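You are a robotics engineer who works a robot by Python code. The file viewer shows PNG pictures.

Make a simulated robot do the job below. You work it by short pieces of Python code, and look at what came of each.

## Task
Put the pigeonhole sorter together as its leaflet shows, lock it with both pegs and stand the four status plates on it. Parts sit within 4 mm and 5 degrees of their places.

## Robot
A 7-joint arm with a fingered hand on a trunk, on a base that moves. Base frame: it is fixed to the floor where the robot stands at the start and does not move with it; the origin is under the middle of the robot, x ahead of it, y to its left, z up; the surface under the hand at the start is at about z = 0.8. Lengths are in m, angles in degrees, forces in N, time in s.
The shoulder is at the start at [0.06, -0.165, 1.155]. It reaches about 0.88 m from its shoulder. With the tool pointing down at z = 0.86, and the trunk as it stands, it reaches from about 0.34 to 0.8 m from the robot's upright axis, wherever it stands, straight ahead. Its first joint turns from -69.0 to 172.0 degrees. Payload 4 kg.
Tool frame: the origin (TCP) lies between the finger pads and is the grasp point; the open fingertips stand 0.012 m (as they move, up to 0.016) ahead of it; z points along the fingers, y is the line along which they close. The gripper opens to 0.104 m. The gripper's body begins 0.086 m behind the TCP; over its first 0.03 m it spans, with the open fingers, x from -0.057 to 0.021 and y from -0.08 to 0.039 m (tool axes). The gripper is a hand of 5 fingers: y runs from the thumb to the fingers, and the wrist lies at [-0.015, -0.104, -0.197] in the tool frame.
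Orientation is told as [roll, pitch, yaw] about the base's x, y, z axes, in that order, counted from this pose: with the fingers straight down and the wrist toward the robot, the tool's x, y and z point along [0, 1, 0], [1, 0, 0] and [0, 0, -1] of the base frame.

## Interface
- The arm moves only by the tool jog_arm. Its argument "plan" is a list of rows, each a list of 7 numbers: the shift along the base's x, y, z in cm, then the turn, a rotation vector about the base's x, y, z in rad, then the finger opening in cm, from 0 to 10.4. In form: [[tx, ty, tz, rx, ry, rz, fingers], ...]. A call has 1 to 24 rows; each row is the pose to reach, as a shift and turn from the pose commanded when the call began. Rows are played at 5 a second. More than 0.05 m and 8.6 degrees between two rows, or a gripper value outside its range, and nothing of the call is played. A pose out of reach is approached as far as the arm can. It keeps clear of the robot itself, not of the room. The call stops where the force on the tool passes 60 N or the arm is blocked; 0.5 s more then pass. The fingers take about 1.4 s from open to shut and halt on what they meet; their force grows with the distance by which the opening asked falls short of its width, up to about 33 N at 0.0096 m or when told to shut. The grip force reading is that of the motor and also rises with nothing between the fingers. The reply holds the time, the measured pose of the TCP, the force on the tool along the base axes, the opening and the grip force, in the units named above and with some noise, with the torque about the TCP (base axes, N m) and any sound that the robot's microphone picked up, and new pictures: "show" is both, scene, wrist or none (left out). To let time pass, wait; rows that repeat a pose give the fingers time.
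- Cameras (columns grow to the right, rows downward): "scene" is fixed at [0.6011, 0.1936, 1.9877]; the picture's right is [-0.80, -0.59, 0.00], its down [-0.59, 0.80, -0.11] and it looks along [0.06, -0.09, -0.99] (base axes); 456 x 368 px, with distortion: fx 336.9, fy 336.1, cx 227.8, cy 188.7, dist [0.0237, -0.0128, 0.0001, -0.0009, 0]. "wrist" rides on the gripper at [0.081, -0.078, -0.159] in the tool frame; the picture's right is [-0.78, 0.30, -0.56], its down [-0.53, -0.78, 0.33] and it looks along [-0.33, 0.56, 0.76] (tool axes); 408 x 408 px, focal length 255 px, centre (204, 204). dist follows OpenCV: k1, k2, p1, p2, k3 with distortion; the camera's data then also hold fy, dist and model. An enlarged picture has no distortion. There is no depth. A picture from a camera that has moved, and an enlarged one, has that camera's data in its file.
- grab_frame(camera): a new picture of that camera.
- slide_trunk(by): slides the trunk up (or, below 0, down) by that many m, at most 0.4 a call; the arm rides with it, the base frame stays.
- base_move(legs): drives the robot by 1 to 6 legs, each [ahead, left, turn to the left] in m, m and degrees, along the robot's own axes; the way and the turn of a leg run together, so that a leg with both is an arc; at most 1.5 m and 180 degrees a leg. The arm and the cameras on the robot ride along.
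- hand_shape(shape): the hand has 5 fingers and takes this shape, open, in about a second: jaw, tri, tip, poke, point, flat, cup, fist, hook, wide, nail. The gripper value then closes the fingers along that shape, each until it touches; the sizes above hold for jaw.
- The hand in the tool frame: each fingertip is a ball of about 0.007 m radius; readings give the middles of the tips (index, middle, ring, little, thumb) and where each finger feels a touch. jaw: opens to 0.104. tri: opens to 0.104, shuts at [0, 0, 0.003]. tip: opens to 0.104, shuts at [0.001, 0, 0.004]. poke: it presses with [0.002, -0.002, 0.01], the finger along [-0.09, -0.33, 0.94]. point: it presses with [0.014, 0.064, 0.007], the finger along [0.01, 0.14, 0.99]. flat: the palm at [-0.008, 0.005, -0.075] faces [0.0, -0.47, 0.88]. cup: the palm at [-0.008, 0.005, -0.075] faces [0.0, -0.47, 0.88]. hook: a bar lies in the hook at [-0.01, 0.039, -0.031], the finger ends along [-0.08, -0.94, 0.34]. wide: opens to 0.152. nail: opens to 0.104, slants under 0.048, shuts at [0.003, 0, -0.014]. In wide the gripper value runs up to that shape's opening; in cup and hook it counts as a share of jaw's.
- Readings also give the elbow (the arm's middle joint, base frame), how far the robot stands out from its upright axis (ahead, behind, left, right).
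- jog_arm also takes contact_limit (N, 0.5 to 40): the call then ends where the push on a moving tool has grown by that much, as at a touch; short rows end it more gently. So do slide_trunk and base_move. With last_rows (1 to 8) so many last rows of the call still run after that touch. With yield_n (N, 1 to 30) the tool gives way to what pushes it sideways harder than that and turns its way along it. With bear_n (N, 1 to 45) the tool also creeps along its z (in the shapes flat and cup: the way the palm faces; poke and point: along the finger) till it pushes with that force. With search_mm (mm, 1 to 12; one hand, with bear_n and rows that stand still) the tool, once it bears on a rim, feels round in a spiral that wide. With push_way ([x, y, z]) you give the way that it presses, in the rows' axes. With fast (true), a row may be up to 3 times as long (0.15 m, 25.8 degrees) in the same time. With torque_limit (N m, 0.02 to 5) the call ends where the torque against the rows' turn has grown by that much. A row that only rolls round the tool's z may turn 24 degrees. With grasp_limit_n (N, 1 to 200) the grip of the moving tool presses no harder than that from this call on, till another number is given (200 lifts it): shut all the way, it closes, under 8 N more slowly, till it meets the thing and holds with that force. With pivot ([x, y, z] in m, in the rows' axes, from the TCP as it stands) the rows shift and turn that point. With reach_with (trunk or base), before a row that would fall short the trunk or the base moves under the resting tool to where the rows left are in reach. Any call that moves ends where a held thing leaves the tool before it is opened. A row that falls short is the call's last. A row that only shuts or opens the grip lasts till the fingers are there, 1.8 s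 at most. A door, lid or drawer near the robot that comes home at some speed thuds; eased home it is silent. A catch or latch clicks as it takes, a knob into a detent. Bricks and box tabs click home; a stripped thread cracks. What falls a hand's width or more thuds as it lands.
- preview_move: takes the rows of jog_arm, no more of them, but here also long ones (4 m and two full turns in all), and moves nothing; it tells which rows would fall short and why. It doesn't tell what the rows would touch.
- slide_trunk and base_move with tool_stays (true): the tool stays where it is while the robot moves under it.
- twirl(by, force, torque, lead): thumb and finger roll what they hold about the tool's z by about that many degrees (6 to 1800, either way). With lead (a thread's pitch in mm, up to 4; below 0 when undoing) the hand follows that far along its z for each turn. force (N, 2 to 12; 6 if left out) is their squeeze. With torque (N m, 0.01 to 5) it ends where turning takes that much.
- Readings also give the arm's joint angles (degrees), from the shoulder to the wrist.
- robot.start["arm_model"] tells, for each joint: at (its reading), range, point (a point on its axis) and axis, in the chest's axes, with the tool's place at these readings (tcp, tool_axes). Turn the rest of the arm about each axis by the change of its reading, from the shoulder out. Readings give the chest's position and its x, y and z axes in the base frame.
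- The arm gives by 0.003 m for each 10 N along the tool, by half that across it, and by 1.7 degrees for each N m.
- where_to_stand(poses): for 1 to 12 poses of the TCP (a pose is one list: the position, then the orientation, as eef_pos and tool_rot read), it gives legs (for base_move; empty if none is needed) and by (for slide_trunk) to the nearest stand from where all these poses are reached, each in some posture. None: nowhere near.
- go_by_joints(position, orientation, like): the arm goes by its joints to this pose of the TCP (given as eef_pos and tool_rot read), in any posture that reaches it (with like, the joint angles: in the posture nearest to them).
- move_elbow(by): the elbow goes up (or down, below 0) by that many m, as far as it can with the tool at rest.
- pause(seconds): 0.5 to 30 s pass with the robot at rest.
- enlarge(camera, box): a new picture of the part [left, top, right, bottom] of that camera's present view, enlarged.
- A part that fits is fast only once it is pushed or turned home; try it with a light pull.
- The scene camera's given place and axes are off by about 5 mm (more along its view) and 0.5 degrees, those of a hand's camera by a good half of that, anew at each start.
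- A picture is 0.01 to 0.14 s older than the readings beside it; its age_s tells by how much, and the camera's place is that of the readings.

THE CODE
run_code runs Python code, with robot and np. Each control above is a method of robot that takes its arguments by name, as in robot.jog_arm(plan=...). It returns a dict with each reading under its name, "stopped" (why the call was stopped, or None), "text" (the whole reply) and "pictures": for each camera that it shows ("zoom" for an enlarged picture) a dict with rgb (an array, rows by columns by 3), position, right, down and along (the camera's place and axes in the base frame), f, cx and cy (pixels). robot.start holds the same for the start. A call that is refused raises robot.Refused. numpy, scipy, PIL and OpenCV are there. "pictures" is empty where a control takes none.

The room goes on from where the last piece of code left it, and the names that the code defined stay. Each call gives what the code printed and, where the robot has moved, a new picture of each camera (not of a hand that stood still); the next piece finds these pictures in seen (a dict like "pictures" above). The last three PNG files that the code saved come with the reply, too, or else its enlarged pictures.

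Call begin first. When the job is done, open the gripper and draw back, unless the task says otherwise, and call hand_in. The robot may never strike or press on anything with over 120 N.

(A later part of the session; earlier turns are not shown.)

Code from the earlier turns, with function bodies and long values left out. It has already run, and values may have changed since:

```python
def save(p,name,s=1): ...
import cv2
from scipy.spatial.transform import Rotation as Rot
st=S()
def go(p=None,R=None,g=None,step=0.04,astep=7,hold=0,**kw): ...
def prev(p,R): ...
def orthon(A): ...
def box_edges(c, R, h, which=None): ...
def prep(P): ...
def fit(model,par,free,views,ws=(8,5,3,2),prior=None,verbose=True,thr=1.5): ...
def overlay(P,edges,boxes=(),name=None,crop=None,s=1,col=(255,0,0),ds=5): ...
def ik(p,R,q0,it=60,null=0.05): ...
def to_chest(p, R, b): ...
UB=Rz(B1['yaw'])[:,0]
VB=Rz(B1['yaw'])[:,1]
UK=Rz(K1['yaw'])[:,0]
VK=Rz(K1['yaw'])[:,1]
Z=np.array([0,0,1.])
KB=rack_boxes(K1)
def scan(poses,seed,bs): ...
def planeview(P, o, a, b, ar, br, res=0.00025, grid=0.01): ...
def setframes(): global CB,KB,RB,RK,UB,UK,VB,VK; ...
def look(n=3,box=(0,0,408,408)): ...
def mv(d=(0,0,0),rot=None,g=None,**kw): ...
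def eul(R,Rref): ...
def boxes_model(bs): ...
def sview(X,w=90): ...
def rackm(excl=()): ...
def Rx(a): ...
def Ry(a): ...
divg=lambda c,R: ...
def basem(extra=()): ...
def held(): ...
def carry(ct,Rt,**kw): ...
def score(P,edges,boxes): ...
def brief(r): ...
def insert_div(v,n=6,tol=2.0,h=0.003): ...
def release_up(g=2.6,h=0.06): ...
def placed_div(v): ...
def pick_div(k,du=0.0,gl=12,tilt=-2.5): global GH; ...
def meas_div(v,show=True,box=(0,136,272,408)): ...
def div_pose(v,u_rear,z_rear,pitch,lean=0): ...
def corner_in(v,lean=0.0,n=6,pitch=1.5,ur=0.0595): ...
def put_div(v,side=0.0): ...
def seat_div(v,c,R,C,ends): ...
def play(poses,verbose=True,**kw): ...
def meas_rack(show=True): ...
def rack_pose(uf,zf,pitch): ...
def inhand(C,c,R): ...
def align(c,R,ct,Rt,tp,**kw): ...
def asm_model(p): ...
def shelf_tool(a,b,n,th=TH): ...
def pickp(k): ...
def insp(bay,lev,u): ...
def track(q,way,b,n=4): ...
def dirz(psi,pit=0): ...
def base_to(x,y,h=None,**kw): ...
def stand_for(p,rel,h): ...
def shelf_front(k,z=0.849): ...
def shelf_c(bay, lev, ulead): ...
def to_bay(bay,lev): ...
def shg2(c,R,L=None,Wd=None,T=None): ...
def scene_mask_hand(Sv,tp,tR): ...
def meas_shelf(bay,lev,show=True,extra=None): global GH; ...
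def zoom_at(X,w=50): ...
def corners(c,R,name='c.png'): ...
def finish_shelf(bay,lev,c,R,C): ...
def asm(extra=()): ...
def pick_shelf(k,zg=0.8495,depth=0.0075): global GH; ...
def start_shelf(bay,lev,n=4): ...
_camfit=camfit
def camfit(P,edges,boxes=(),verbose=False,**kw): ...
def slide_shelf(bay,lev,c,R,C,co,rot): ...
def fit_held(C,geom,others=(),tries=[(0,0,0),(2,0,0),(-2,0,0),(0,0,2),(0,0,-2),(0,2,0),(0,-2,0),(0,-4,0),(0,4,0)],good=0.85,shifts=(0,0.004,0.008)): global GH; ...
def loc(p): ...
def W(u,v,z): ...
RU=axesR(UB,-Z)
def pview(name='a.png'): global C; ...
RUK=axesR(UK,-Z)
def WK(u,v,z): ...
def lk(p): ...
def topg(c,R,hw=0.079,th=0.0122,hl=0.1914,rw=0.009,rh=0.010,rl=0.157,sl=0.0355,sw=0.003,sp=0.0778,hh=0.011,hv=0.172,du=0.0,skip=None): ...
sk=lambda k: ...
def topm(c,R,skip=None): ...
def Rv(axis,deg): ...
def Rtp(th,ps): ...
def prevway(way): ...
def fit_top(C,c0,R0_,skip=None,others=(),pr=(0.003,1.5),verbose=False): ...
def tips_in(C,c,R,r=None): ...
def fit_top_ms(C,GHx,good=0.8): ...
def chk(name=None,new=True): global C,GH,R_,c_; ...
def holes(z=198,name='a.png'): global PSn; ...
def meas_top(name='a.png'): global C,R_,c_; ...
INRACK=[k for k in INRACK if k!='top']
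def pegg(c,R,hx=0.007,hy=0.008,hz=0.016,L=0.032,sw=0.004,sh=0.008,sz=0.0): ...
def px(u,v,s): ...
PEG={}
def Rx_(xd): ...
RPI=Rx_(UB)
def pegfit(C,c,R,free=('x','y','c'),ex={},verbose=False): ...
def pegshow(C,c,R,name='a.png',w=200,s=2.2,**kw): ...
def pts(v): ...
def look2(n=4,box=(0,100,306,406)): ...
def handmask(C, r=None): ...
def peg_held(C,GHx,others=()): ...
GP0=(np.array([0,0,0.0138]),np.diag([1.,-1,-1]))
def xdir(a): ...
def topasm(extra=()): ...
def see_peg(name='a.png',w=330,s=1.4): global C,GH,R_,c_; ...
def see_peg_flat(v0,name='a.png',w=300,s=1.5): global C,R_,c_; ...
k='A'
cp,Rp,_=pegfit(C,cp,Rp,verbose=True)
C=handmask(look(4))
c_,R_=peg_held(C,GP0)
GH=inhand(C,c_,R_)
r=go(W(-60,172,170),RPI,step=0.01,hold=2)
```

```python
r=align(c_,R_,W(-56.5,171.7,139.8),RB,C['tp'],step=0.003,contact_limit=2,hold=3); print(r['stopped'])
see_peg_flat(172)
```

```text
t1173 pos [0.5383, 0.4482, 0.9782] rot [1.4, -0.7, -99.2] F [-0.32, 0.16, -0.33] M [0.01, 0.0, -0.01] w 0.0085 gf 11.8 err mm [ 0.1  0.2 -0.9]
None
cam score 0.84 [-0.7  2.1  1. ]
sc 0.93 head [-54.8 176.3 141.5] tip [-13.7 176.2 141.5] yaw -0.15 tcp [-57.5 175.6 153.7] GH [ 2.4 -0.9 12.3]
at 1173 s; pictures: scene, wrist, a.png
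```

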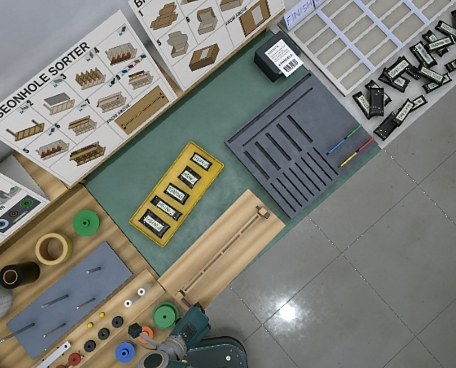

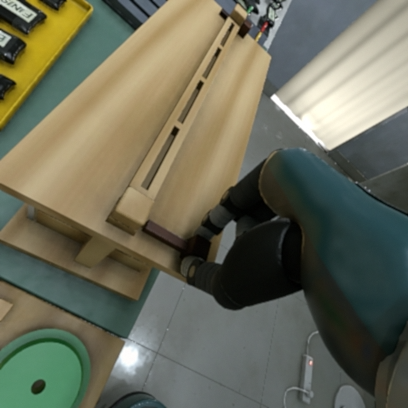

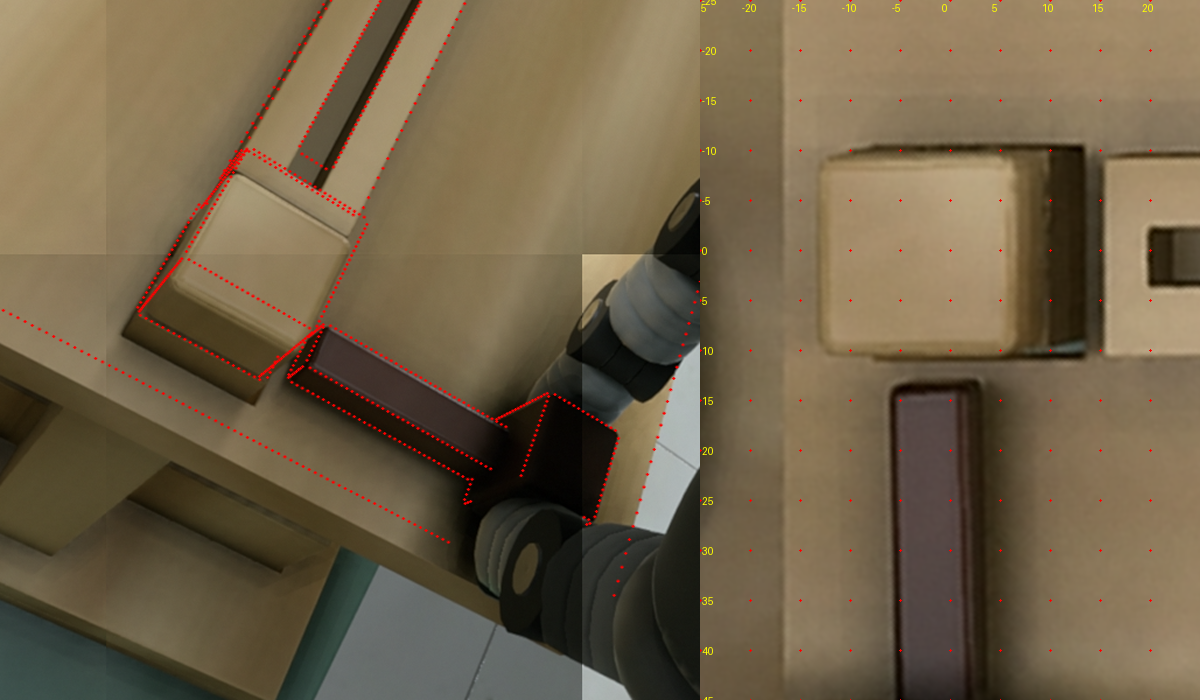

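```python
def camfit(P,edges,boxes=(),verbose=False,good=0.94,**kw):
    best=None; prep(P)
    for d in [(0,0,0),(0,-2.5,0),(0,2.5,0),(0,0,2),(0,0,-2),(2.5,0,0),(-2.5,0,0),(0,-5,0),(0,5,0)]:
        P2=dict(P); d=np.array(d)/1000; P2['position']=np.array(P['position'])+d; P2['tp']=P['tp']+d; P2['sm']=P['sm']
        C=_camfit(P2,edges,boxes,verbose=False,**kw); s=score(C,edges,boxes)
        if best is None or s>best[0]+0.01: best=(s,C)
        if s>good: break
    best[1]['cs']=best[0]
    if verbose: print('cam score %.2f'%best[0],((best[1]['position']-P['position'])*1000).round(1))
    return best[1]
see_peg_flat(172)
```

```text
cam score 0.99 [-1.4 -2.1  0.9]
sc 0.92 head [-54.7 172.  141.5] tip [-13.6 171.9 141.5] yaw -0.17 tcp [-57.5 171.3 153.6] GH [ 2.4 -0.9 12.2]
at 1173 s; pictures: a.png
```

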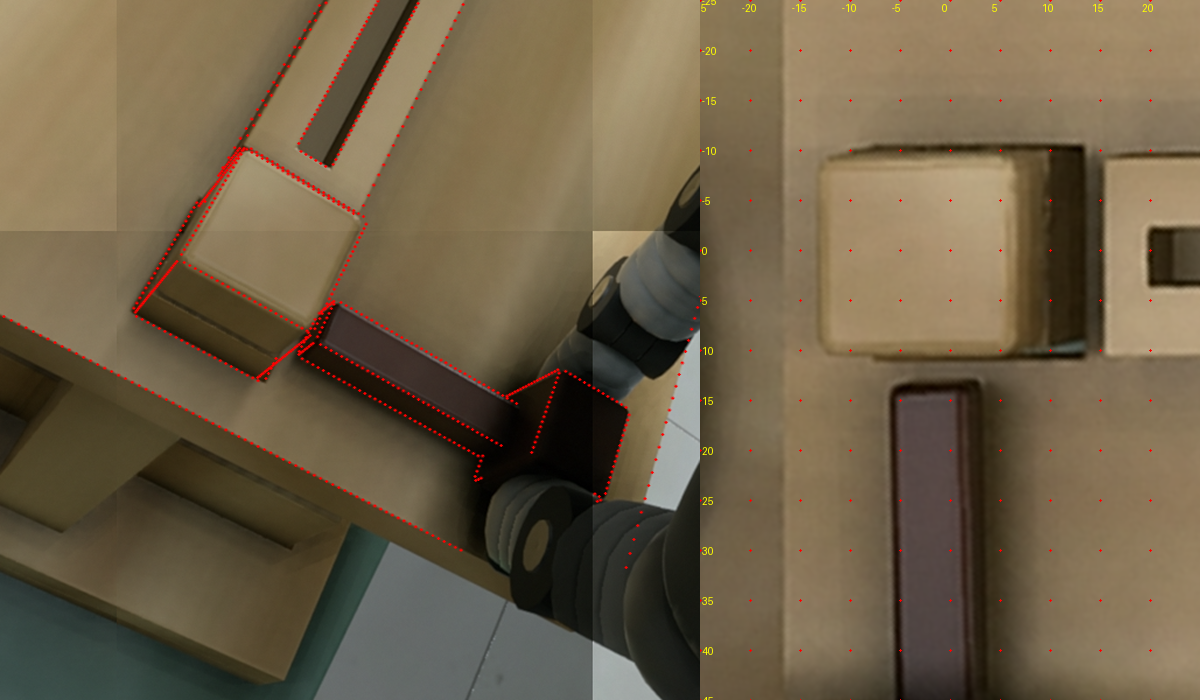

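```python
r=mv(-VB*0.0012); r=mv(-Z*0.0025,step=0.001,contact_limit=2,hold=3); print(r['stopped'],r['touch'])
see_peg_flat(172)
```

```text
t1174 pos [0.5383, 0.4447, 0.9796] rot [1.4, -0.7, -99.1] F [0.0, -0.2, 0.0] M [0.02, -0.01, -0.06] w 0.0085 gf 12.0 err mm [ 0.3 -2.2  0.5]
t1175 pos [0.5367, 0.4476, 0.976] rot [1.4, -0.7, -99.2] F [0.43, -0.29, 1.37] M [-0.01, -0.01, 0.01] w 0.0085 gf 11.8 err mm [-1.3  0.7 -0.6]
None [[0.0007, 0.0072, 0.0046], None, None, None, [0.0008, -0.0092, 0.0034]]
cam score 0.99 [-1.5 -0.7 -0.3]
sc 0.87 head [-54.1 171.3 141.5] tip [-13.  171.4 141.5] yaw 0.15 tcp [-57.7 169.5 151.8] GH [ 3.4 -1.9 10.3]
at 1175 s; pictures: scene, wrist, a.png
```

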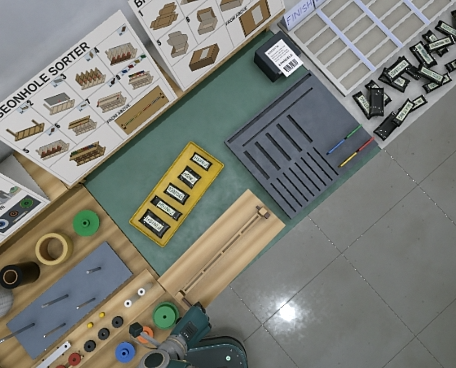

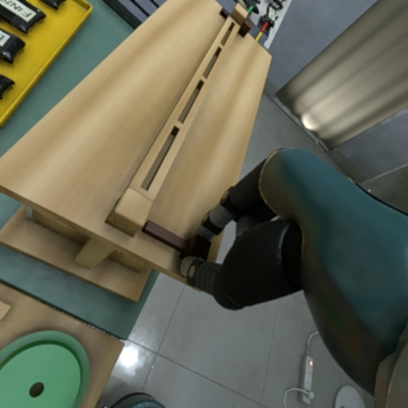

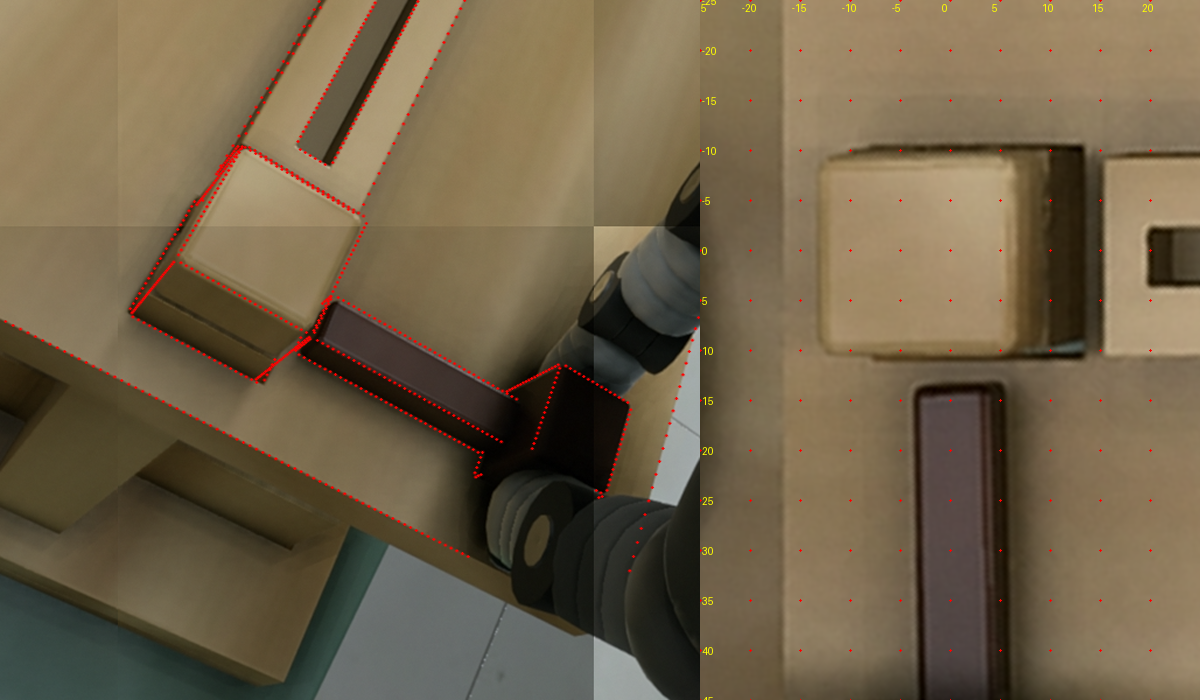

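```python
GH=inhand(C,c_,R_)
r=mv(Z*0.0004+UB*0.001)
r=mv(UB*0.008,step=0.001,contact_limit=2.5,hold=2); print(r['stopped'])
see_peg_flat(172)
```

```text
t1176 pos [0.5368, 0.4475, 0.976] rot [1.4, -0.7, -99.2] F [0.4, -0.5, 1.4] M [-0.01, 0.01, -0.05] w 0.0085 gf 11.9 err mm [-2.2  0.8 -1. ]
t1178 pos [0.5461, 0.4445, 0.9769] rot [1.4, -0.7, -99.1] F [-0.79, 0.34, 1.69] M [-0.03, -0.01, 0.04] w 0.0085 gf 12.4 err mm [-0.8 -1.  -0.1]
None
cam score 0.99 [-0.9 -1.3 -0.1]
sc 0.82 head [-46.1 170.8 141.5] tip [ -5.  171.2 141.5] yaw 0.57 tcp [-49.7 168.9 151.6] GH [ 3.4 -2.  10.2]
at 1178 s; pictures: scene, wrist, a.png
```

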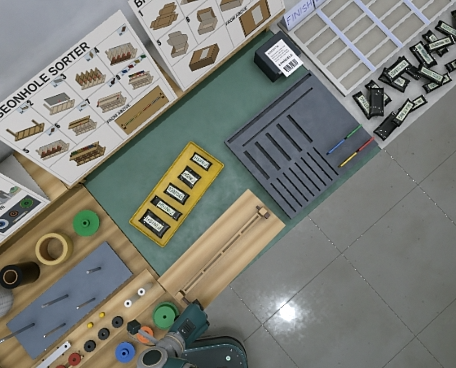

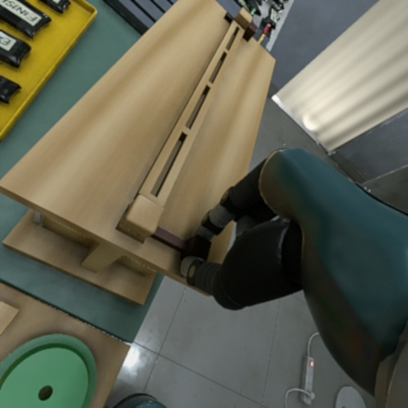

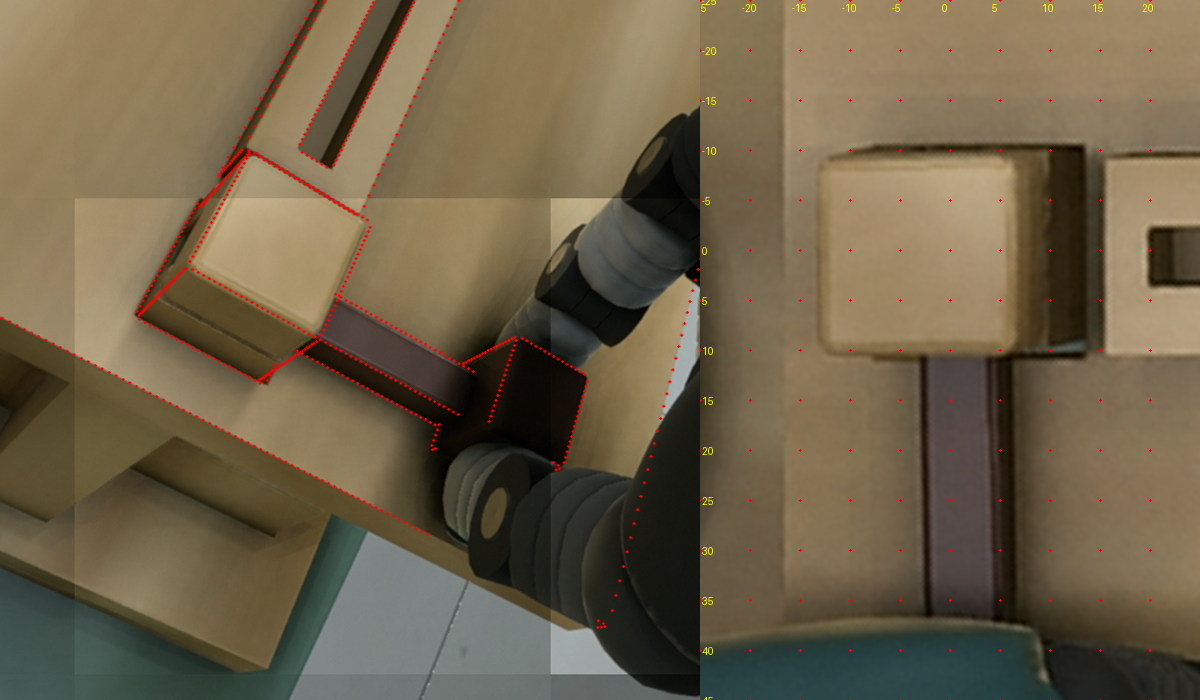

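```python
r=mv(Z*0.0008+VB*0.0007+UB*0.002)
r=mv(UB*0.022,step=0.002,contact_limit=3,hold=1); print(r['stopped'])
if not r['stopped']:
    r=mv(UB*0.008,step=0.001,contact_limit=3,hold=1); print(r['stopped'],r.get('touch'))
see_peg_flat(172)
```

```text
t1178 pos [0.5476, 0.4438, 0.9777] rot [1.3, -0.7, -99.1] F [0.8, -0.3, -0.1] M [-0.02, 0.01, 0.02] w 0.0085 gf 12.1 err mm [-1.4 -2.1 -0.1]
t1181 pos [0.5699, 0.4419, 0.9777] rot [1.3, -0.7, -99.2] F [-0.8, 0.7, 1.1] M [-0.02, 0.01, 0.01] w 0.0087 gf 12.4 err mm [-0.9 -0.8 -0.1]
None
resync t1183 pos [0.5754, 0.4402, 0.9762] rot [1.3, -0.7, -99.2] F [-2.0, -0.8, 0.6] M [-0.02, 0.0, 0.02] w 0.0087 gf 12.4 STOP:stopped in row 9: the force on the tool changed by as much as was asked; the commanded pos ep 0.0039 ea 0.4
stopped in row 9: the force on the tool changed by as much as was asked; the commanded pose now lies on the row's line, as far along as the tool got [[0.0012, 0.007, 0.0036], None, None, None, [0.0012, -0.0093, 0.0028]]
cam score 0.99 [-1.8 -1.7  0.4]
sc 0.79 head [-16.4 171.4 141.5] tip [ 24.7 171.2 141.5] yaw -0.27 tcp [-19.9 169.6 151.7] GH [ 3.3 -2.  10.3]
at 1183 s; pictures: scene, wrist, a.png
```

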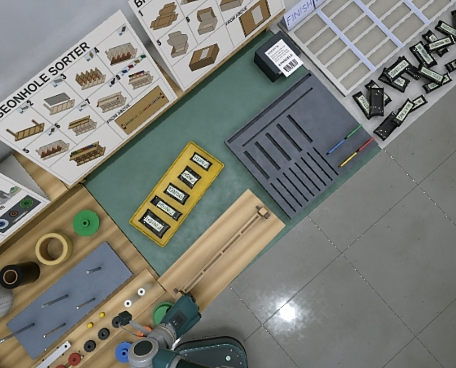

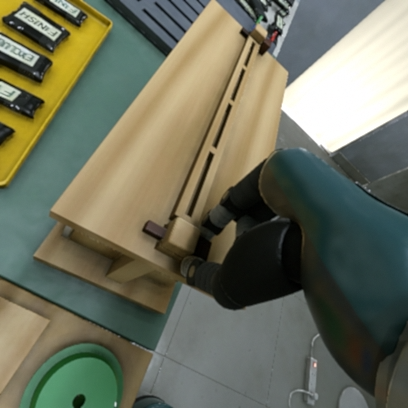

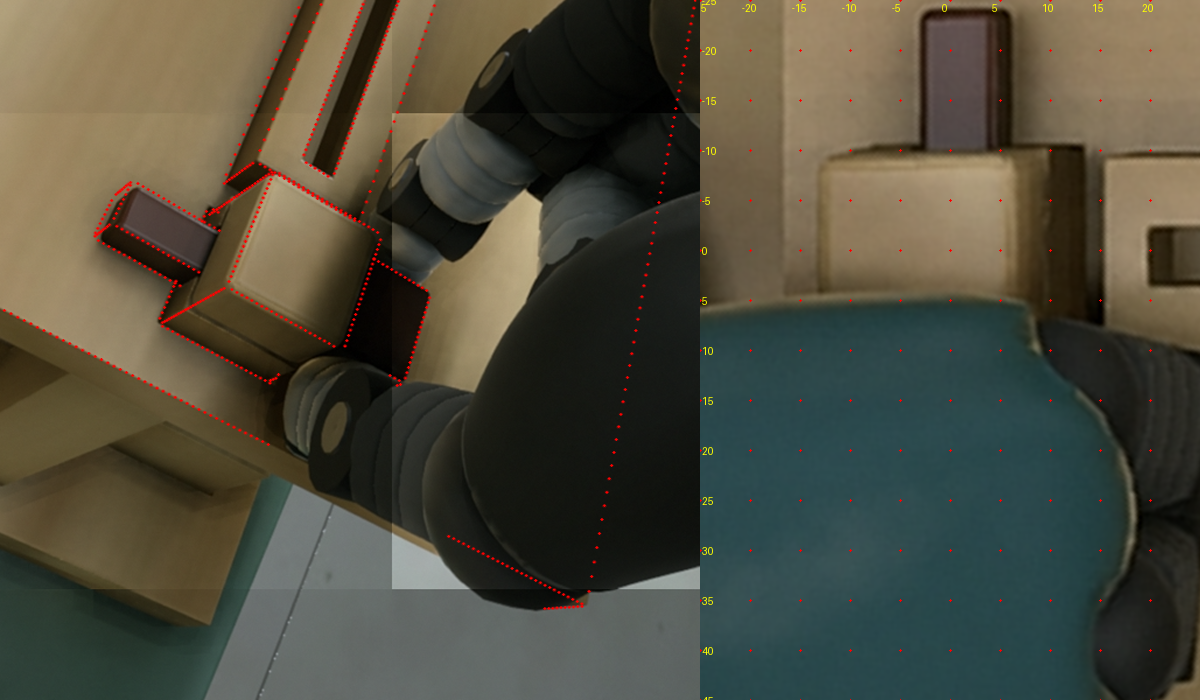

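```python
NOEXC=True
r=mv(Z*0.001,g=2.4,hold=3); r=mv(Z*0.004-UB*0.003+VB*0.001); r=mv(-UB*0.024+Z*0.004,step=0.005,contact_limit=2.5); NOEXC=False
r=go(W(-90,150,250))
def pegs_view(name='b.png'):
    ims=[planeview(sview(W(-5,v,149),62),W(0,v,149.5),-VB,-UB,(-0.025,0.025),(-0.03,0.035),res=0.0001,grid=0.005) for v in (172,-172)]
    save(np.hstack(ims),name)
pegs_view()
print([ (k,KB[k]) for k in INRACK])
```

```text
t1184 pos [0.5769, 0.4403, 0.9779] rot [1.4, -0.7, -99.1] F [-0.42, -0.06, -0.19] M [0.01, 0.0, -0.01] w 0.0273 gf 0.1 err mm [1.5 0.1 0.7]
t1185 pos [0.5729, 0.4414, 0.9828] rot [1.4, -0.7, -99.2] F [-0.1, 0.2, -0.1] M [-0.01, 0.0, -0.02] w 0.0246 gf 0.1 err mm [ 0.3 -0.2  1.6]
t1187 pos [0.5499, 0.4447, 0.9856] rot [1.4, -0.7, -99.1] F [-0.2, -0.6, -0.1] M [0.01, 0.03, 0.0] w 0.0245 gf 0.1 err mm [ 1.1 -0.5  0.4]
t1188 pos [0.5019, 0.4312, 1.0738] rot [1.4, -0.8, -99.3] F [-0.4, 0.2, -0.3] M [0.01, 0.01, 0.01] w 0.0245 gf 0.1 err mm [ 0.4  0.1 -2.8]
[('b', (array([ 0.4637, -0.2414,  0.8412]), array([[ 0.974 ,  0.2266,  0.    ],
       [-0.2266,  0.974 , -0.    ],
       [-0.    ,  0.    ,  1.    ]]), array([0.0024, 0.0347, 0.0152]))), ('g', (array([ 0.4448, -0.3218,  0.8412]), array([[ 0.974 ,  0.2266,  0.    ],
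       [-0.2266,  0.974 , -0.    ],
       [-0.    ,  0.    ,  1.    ]]), array([0.0024, 0.0347, 0.0152]))), ('y', (array([ 0.4054, -0.2278,  0.8412]), array([[ 0.974 ,  0.2266,  0.    ],
       [-0.2266,  0.974 , -0.    ],
       [-0.    ,  0.    ,  1.    ]]), array([0.0024, 0.0347, 0.0152]))), ('r', (array([ 0.3866, -0.3084,  0.8412]), array([[ 0.974 ,  0.2266,  0.    ],
       [-0.2266,  0.974 , -0.    ],
       [-0.    ,  0.    ,  1.    ]]), array([0.0024, 0.0347, 0.0152])))]
at 1188 s; pictures: scene, wrist, b.png
```

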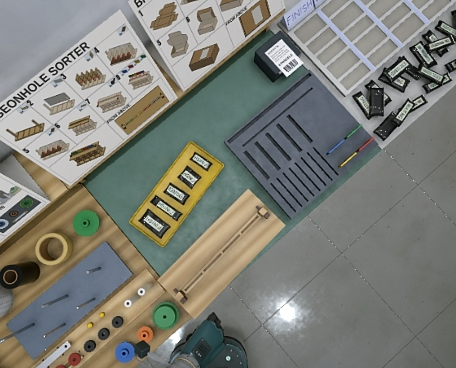

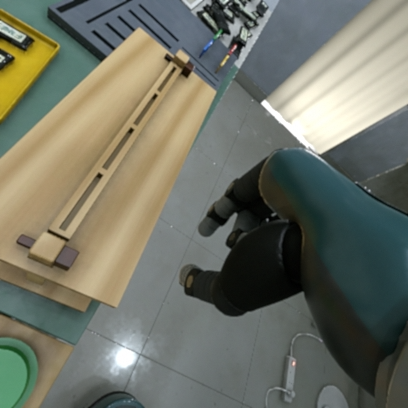

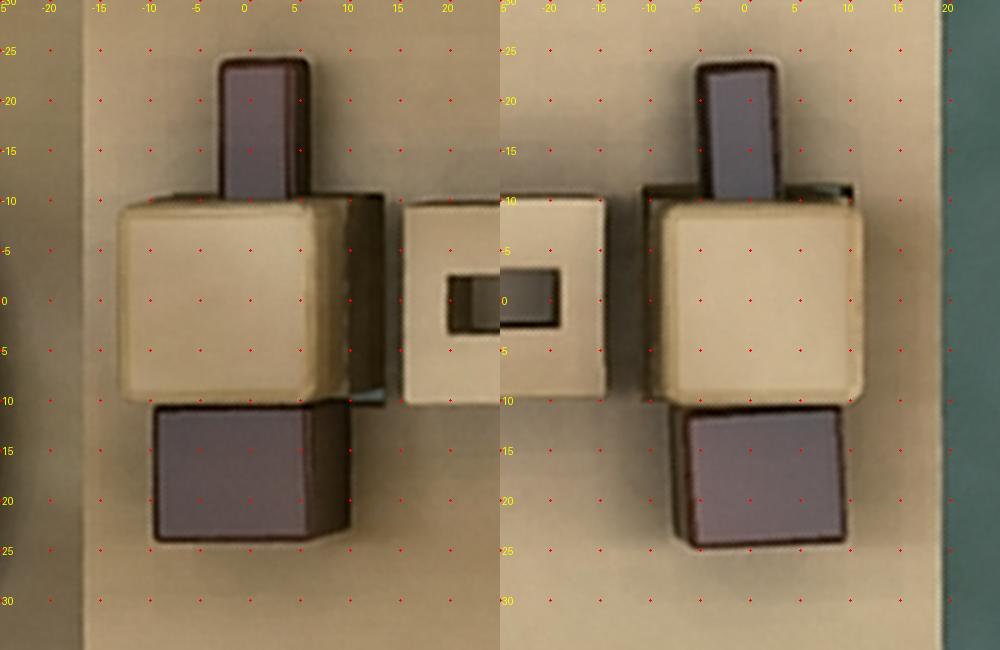

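```python
SLOTV=dict(g=116.7,y=38.9,r=-38.9,b=-116.7)
poses=[(KB[k][0]+Z*0.01,RUK) for k in 'rb']+[(KB['r'][0]+Z*0.2,RUK),(W(0,-116.7,220),RU),(W(0,116.7,175),RU),(W(0,116.7,220),RU)]
bs=[(round((UK*d+VK*l)[0],3),round((UK*d+VK*l)[1],3),h,1.27) for d in (0.03,-0.06) for l in (0.0,0.1,0.2) for h in (-28,-10,8)]
for m,bb,ms in scan(poses,np.array([97,35,-90,110,-120,85,-100.]),bs)[:8]: print(round(m),[float(x) for x in bb],ms,[ik(*to_chest(*p,bb),np.array([97,35,-90,110,-120,85,-100.]),it=30)[0].round(0) for p in (poses[0],poses[4])])
```

```text
10 [-0.013, 0.208, 8.0, 1.27] [21. 19. 10. 30. 28. 29.] [array([  68.,  102., -115.,   97., -143.,   11., -116.]), array([  94.,    5., -109.,   79., -120.,   75.,  -81.])]
6 [0.075, 0.188, -10.0, 1.27] [14. 15. 16. 25.  6.  6.] [array([  47.,   92.,  -91.,  107., -150.,   19., -116.]), array([  94.,  -17., -106.,   80., -121.,   79.,  -77.])]
5 [-0.013, 0.208, -10.0, 1.27] [33. 30. 14. 41.  5.  6.] [array([  56.,   81.,  -90.,   93., -126.,   23., -139.]), array([  90.,  -18., -105.,   62., -121.,   72.,  -92.])]
1 [-0.036, 0.111, 8.0, 1.27] [ 1. 12. 21. 37. 10. 10.] [array([  56.,   96., -103.,  109., -163.,   27.,  -92.]), array([  89.,  -13., -105.,   49., -118.,   73.,  -92.])]
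0 [0.075, 0.188, 8.0, 1.27] [16.  0.  6. 14. 25. 26.] [array([  86.,  119., -131.,  108., -143.,   15., -130.]), array([  98.,    2., -111.,   93., -118.,   81.,  -66.])]
-38 [0.052, 0.091, 8.0, 1.27] [  4. -38.   7.  28.  10.  10.] [array([ 101.,  119., -143.,  122., -160.,   33., -116.]), array([  93.,  -13., -107.,   67., -118.,   81.,  -77.])]
-172 [0.052, 0.091, -10.0, 1.27] [   2.    7.   11.   28. -172. -165.] [array([  35.,   86.,  -77.,  119., -162.,   36., -103.]), array([  85.,  -23., -100.,   54., -126.,   81.,  -88.])]
-177 [0.075, 0.188, -28.0, 1.27] [  31.   23.   16.   25. -177. -173.] [array([  62.,   71.,  -95.,  101., -133.,   28., -140.]), array([  85.,  -23.,  -99.,   71., -130.,   82.,  -88.])]
at 1188 s; pictures: none, as the robot has not moved
```

```python
r=base_to(0.102,0.505,-10)
r=go([0.58,0.25,1.08],RUK); print(r['joint angles'])
r=robot.hand_shape(shape='tri'); st.g=10.4
r=go(g=2.4)
r=base_to(-0.04,-0.04)
def ptop(k): return KB[k][0]+Z*KB[k][2][2]
r=go(ptop('b')+Z*0.12,RUK); r=go(ptop('b')+Z*0.035,RUK,hold=2); print(r['joint angles'])
C=look(3); overlay(C,*rackm(),'a.png',s=0.9);
```

```text
t1192 pos [0.6072, 0.3035, 1.0742] rot [1.4, -0.8, -64.1] F [0.1, -0.2, -0.5] M [0.02, -0.02, 0.0] w 0.0245 gf 0.0 [0.1046, 0.5038, -10.2] [101.8, 32.5, -104.9, 110.4, -113.4, 102.5, -50.1] [0.107, 0.5013, 1.2774]
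t1194 pos [0.5808, 0.2496, 1.0812] rot [0.3, -0.2, -13.1] F [0.4, 0.1, 0.7] M [-0.01, 0.02, 0.0] w 0.0245 gf 0.1 err mm [ 0.8 -0.4  1.2]
[105.5, 59.4, -107.7, 124.1, -122.1, 69.3, -104.6]
t1197 pos [0.5806, 0.2499, 1.0816] rot [0.3, -0.1, -13.2] F [0.01, -0.11, 0.04] M [0.01, -0.02, -0.04] w 0.0242 gf 0.1 err mm [ 0.6 -0.1  1.6]
t1202 pos [0.4332, -0.3042, 1.0807] rot [0.2, -0.1, -13.2] F [0.0, 0.1, 0.3] M [-0.02, 0.02, 0.01] w 0.0247 gf 0.1 [-0.0452, -0.0484, -10.3] [105.5, 59.4, -107.6, 124.1, -122.1, 69.4, -104.5] [-0.0404, -0.0533, 1.2758]
t1204 pos [0.4642, -0.2413, 0.9772] rot [0.2, -0.2, -13.2] F [0.5, -0.3, -0.1] M [0.03, 0.01, -0.02] w 0.0247 gf 0.2 err mm [0.5 0.1 0.9]
t1205 pos [0.4644, -0.2399, 0.8905] rot [0.2, -0.1, -13.2] F [0.12, 0.02, -0.05] M [0.02, -0.01, -0.03] w 0.0247 gf 0.0 err mm [ 0.7  1.5 -0.8]
[82.6, 41.4, -114.5, 109.9, -148.3, 62.0, -84.1]
at 1205 s; pictures: scene, wrist, a.png
```

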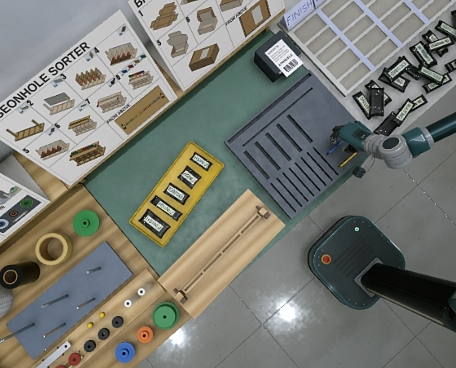

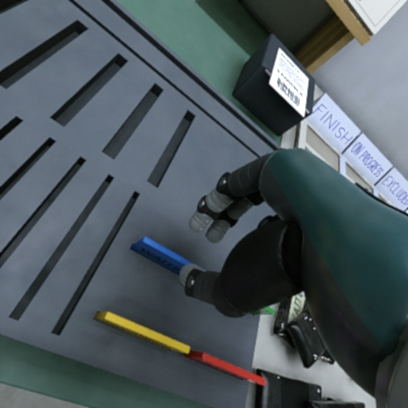

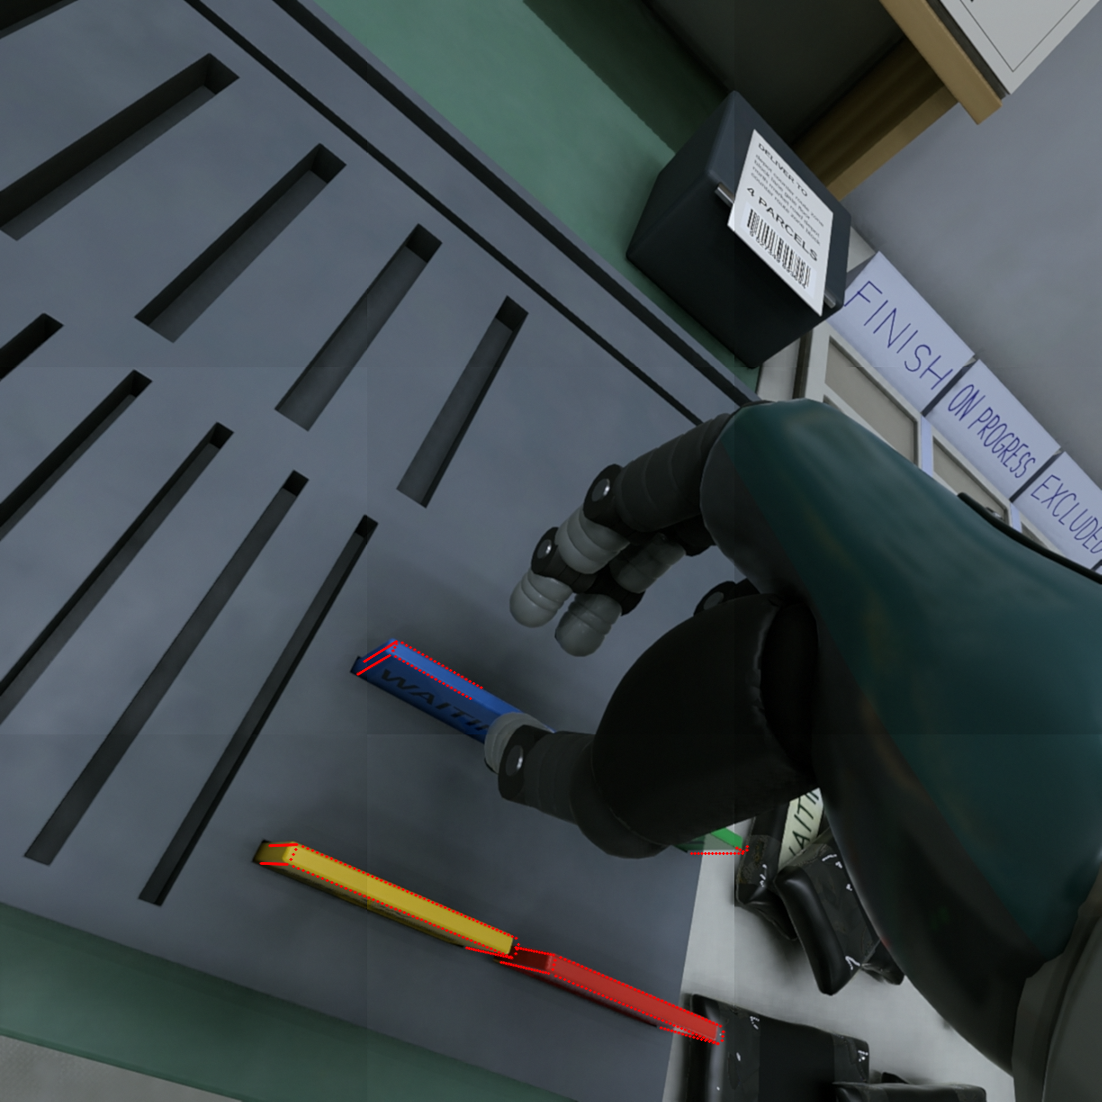

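```python
PH=0.042; PLH=np.array([0.0024,0.03475,0.021])
def plateg(c,R,H=None):   # c = middle of the top edge
    H=PH if H is None else H
    b_=(c-R[:,2]*H/2,R,np.array([PLH[0],PLH[1],H/2])); return box_edges(*b_),[b_]
def pick_plate(k,C):
    global GH,INRACK
    e_,b_=boxes_model([KB[k]]); oth=[KB[j] for j in INRACK if j!=k]
    def mod(p):
        bx=(KB[k][0]+np.array([p['x'],p['y'],0]),KB[k][1],KB[k][2]); e_,b_=boxes_model([bx]); return e_,b_+oth
    p=fit(mod,dict(x=0.,y=0.),['x','y'],[C],ws=(10,6,4,3,2),prior=dict(x=0.003,y=0.003),verbose=True); print('sc',score(C,*mod(p)))
    t=ptop(k)+np.array([p['x'],p['y'],0])
    if np.hypot(p['x'],p['y'])>0.004: raise Exception('plate off')
    r=align(C['tp'],C['tR'],t+Z*0.014,RUK,C['tp'],g=2.0)
    r=mv(-Z*0.022,step=0.004,contact_limit=2.5,hold=1)
    if r['stopped']: raise Exception('touch on the way down')
    r=go(g=0,grasp_limit_n=14,hold=4); print(r['touch'],r['mean force'])
    r=mv(Z*0.016,step=0.002,hold=1); r=mv(Z*0.025,step=0.006,hold=2); print(r['touch'])
    INRACK=[j for j in INRACK if j!=k]
    GH=(np.array([0,0,-0.008]),RUK.T@RK)
pick_plate('b',C); GPL=GH
def thumbmask(C):
    m0=C['mask']; handmask(C); mk=C['mask']; n=C['n']
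    # palm and thumb base
    cv2.fillPoly(mk,[(np.array([(200,270),(222,250),(250,222),(262,160),(408,160),(408,408),(300,408),(232,322),(205,305)])*n).astype(np.int32)],0)
    return C
C=thumbmask(look(4)); c0=C['tp']+C['tR']@GH[0]; R0_=C['tR']@GH[1]
overlay(C,*plateg(c0,R0_),'a.png',crop=(450,750,1250,1350),s=1.4);
```

```text
n 72 med 0.31 x=0.0003(0.0001) y=0.0018(0.0002)
sc 0.918918918918919
t1206 pos [0.4604, -0.2422, 0.8701] rot [-0.4, -0.1, -13.1] F [0.0, -0.1, -0.4] M [-0.04, -0.03, -0.02] w 0.0204 gf 0.1 err mm [-3.   0.5 -0.8]
t1208 pos [0.4633, -0.2431, 0.8494] rot [-0.4, -0.1, -13.1] F [-0.1, 0.0, 0.0] M [0.0, 0.0, 0.0] w 0.0184 gf 0.1 err mm [-0.1 -0.4  0.5]
t1210 pos [0.4633, -0.2428, 0.8494] rot [-0.4, -0.1, -13.2] F [0.31, -0.21, 0.2] M [-0.04, -0.03, -0.02] w 0.0000 gf 15.1 err mm [-0.1 -0.1  0.5]
[[0.0093, 0.002, 0.005], [-0.0078, 0.002, 0.0043], None, None, [-0.0007, -0.0031, 0.003]] [0.31, -0.21, 0.2]
t1212 pos [0.4635, -0.2414, 0.8654] rot [-0.4, -0.1, -13.1] F [-0.3, 0.0, -0.6] M [-0.02, 0.01, 0.0] w 0.0000 gf 14.3 err mm [0.1 1.3 0.5]
t1213 pos [0.4648, -0.2431, 0.89] rot [-0.4, -0.1, -13.2] F [-0.21, 0.02, -0.15] M [-0.01, 0.0, 0.02] w 0.0002 gf 14.4 err mm [ 1.4 -0.4  0.1]
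[[0.0084, 0.001, 0.0034], [-0.0108, 0.0031, 0.0029], None, None, [-0.0006, -0.0029, 0.0032]]
at 1213 s; pictures: scene, wrist, a.png
```

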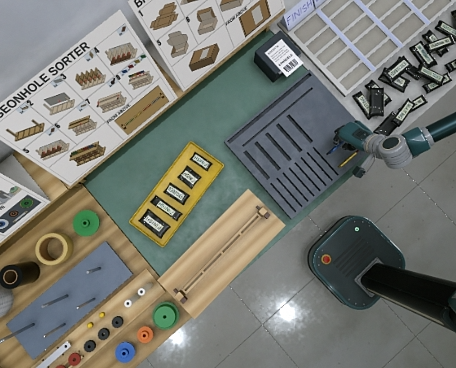

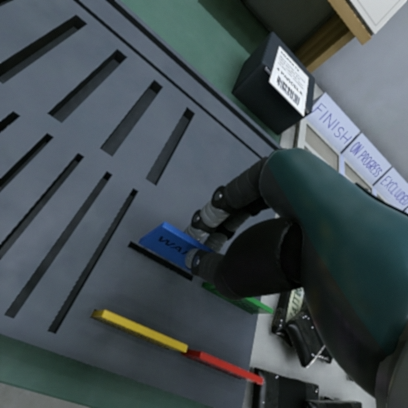

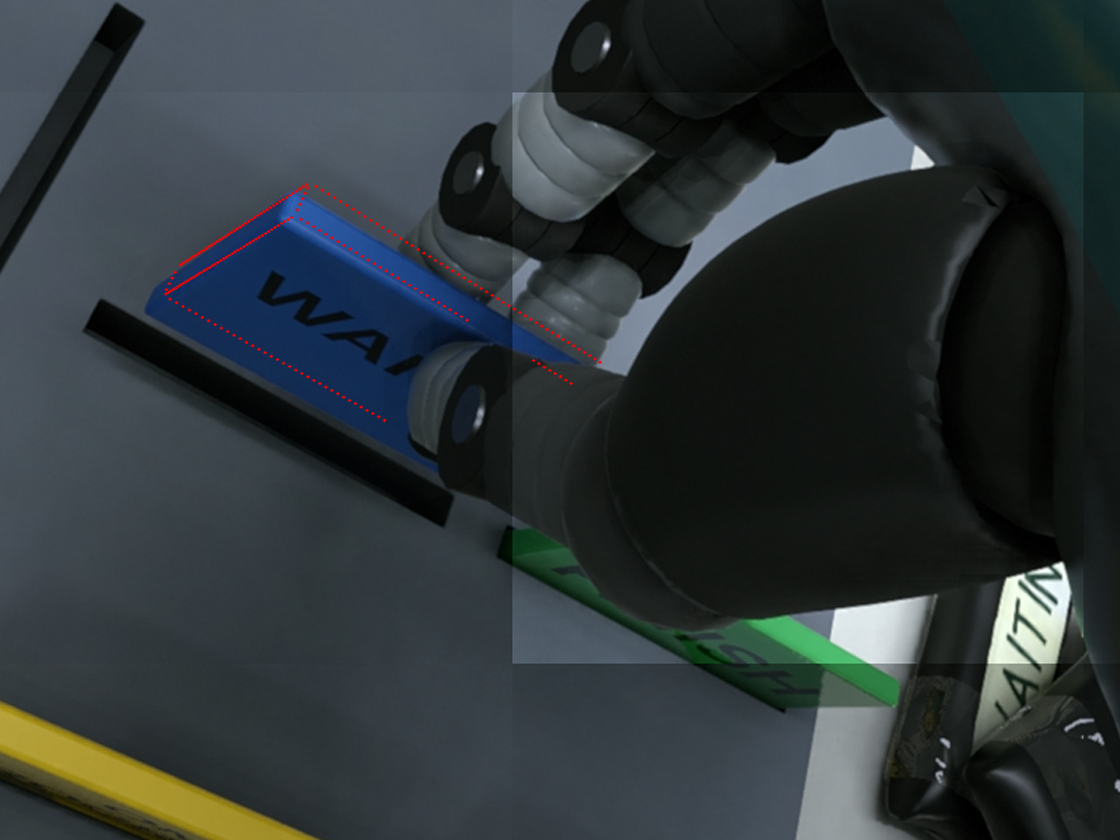

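```python
def contact_y(n=3):
    ys=[]
    r=st.last; f=np.array(r['fingertips']); return ((f[0,1]+f[1,1])/2-0.0036+f[4,1]+0.0045)/2, np.degrees(np.arctan2(f[0,1]-f[1,1],f[0,0]-f[1,0]))
def plate_held(C,GHx,freeH=False,others=(),zsd=0.0007):
    # pose in tool frame: pivot at the pinch
    yc,_=contact_y(); best=None; pv=np.array([0,yc,0.0035])
    def pose(p):
        dR=Rot.from_rotvec(np.radians([p['a'],p['b'],p['c']])).as_matrix()
        ch=pv+np.array([p['x'],p['y'],p['z']])+dR@np.array([GHx[0][0],0,GHx[0][2]-0.0035]); return C['tp']+C['tR']@ch,orthon(C['tR']@dR@GPL[1])
    def mod(p):
        e_,b_=plateg(*pose(p),p['H']); return e_,b_+list(others)
    for a0 in (3,0,6,-3):
      for c0 in (0,-3,3):
        p=fit(mod,dict(x=0.,y=0.,z=0.,a=float(a0),b=0.,c=float(c0),H=PH),list('xyzabc')+(['H'] if freeH else []),[C],ws=(14,8,5,3,2),prior=dict(x=0.0015,y=0.0004,z=zsd,a=4,b=1.5,c=3),verbose=False)
        s_=score(C,*mod(p))
        if best is None or s_>best[0]+0.01: best=(s_,p)
        if s_>0.9: break
      if best[0]>0.9: break
    p=best[1]; print('sc %.2f'%best[0],'yc %.1f'%(yc*1000),{k:round(float(v)*(1000 if k in 'xyzH' else 1),1) for k,v in p.items()})
    return pose(p)+(p['H'],)
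PH=0.045
print(st.last['fingertips'])
c_,R_,H_=plate_held(C,GPL,True)
overlay(C,*plateg(c_,R_,H_),'a.png',crop=(500,820,950,1150),s=2.5);
```

```text
[[0.0087, 0.0068, 0.0041], [-0.0103, 0.0065, 0.0036], [-0.0251, -0.0035, -0.0652], [-0.0373, -0.006, -0.0714], [0.0004, -0.0073, 0.003]]
sc 0.80 yc 0.1 {'x': 0.1, 'y': -0.6, 'z': 1.1, 'a': -2.8, 'b': -2.7, 'c': 0.7, 'H': 54.4}
at 1213 s; pictures: a.png
```

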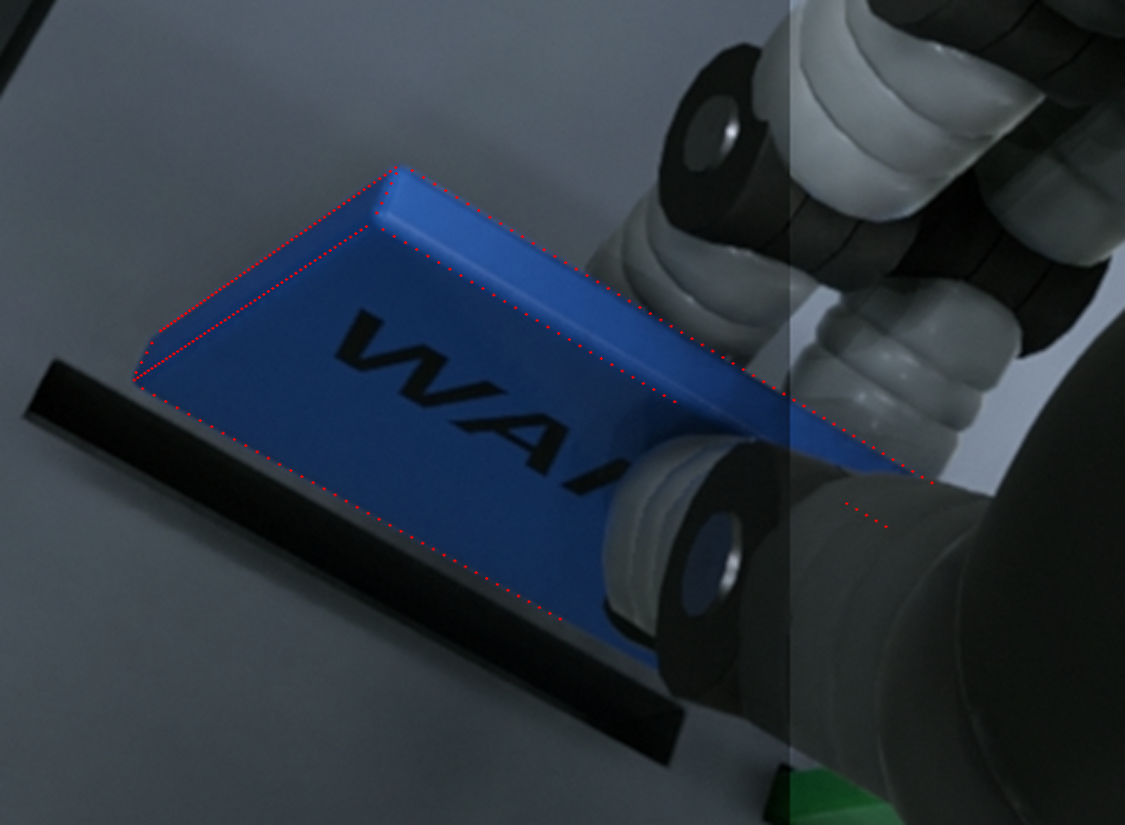

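```python
r=mv(UK*0.016)
r=mv(-Z*0.034,step=0.002,contact_limit=1.5); print(r['stopped'])
r=robot.pause(seconds=0.6); st.last=r; print(r['eef_pos'],r['mean force'])
C=thumbmask(look(4)); print(C['tp'])
for H in (0.042,0.044,0.046):
    PH=H; c_,R_,H_=plate_held(C,GPL); print(H,'bottom z',(c_-R_[:,2]*H)[2])
overlay(C,*plateg(c_,R_,H_),'a.png',crop=(500,820,950,1150),s=2.5);
```

```text
t1214 pos [0.4797, -0.2472, 0.8898] rot [-0.4, -0.1, -13.2] F [-0.6, 0.3, -0.5] M [0.0, -0.03, -0.03] w 0.0002 gf 14.3 err mm [ 0.7 -0.9 -0.1]
resync t1218 pos [0.4798, -0.2468, 0.8667] rot [-0.4, -0.1, -13.2] F [-1.5, -0.4, 1.5] M [-0.02, 0.0, 0.0] w 0.0007 gf 13.8 STOP:stopped in row 15: the force on the tool changed by as much as was asked; the commanded po ep 0.0109 ea 0.3
stopped in row 15: the force on the tool changed by as much as was asked; the commanded pose now lies on the row's line, as far along as the tool got
[0.4795, -0.2465, 0.8667] [-0.22, -0.13, 0.78]
[ 0.4793 -0.2462  0.8665]
sc 0.89 yc 0.1 {'x': 0.5, 'y': -1.2, 'z': 1.6, 'a': 2.4, 'b': 0.8, 'c': -0.9, 'H': 42.0}
0.042 bottom z 0.8308642606307882
sc 0.85 yc 0.1 {'x': 0.3, 'y': -1.1, 'z': 1.5, 'a': 1.2, 'b': 0.2, 'c': -0.5, 'H': 44.0}
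0.044 bottom z 0.8290030345004841
sc 0.82 yc 0.1 {'x': 0.2, 'y': -0.9, 'z': 1.4, 'a': 0.2, 'b': -0.3, 'c': -0.2, 'H': 46.0}
0.046 bottom z 0.8271286273504089
at 1218 s; pictures: scene, wrist, a.png
```

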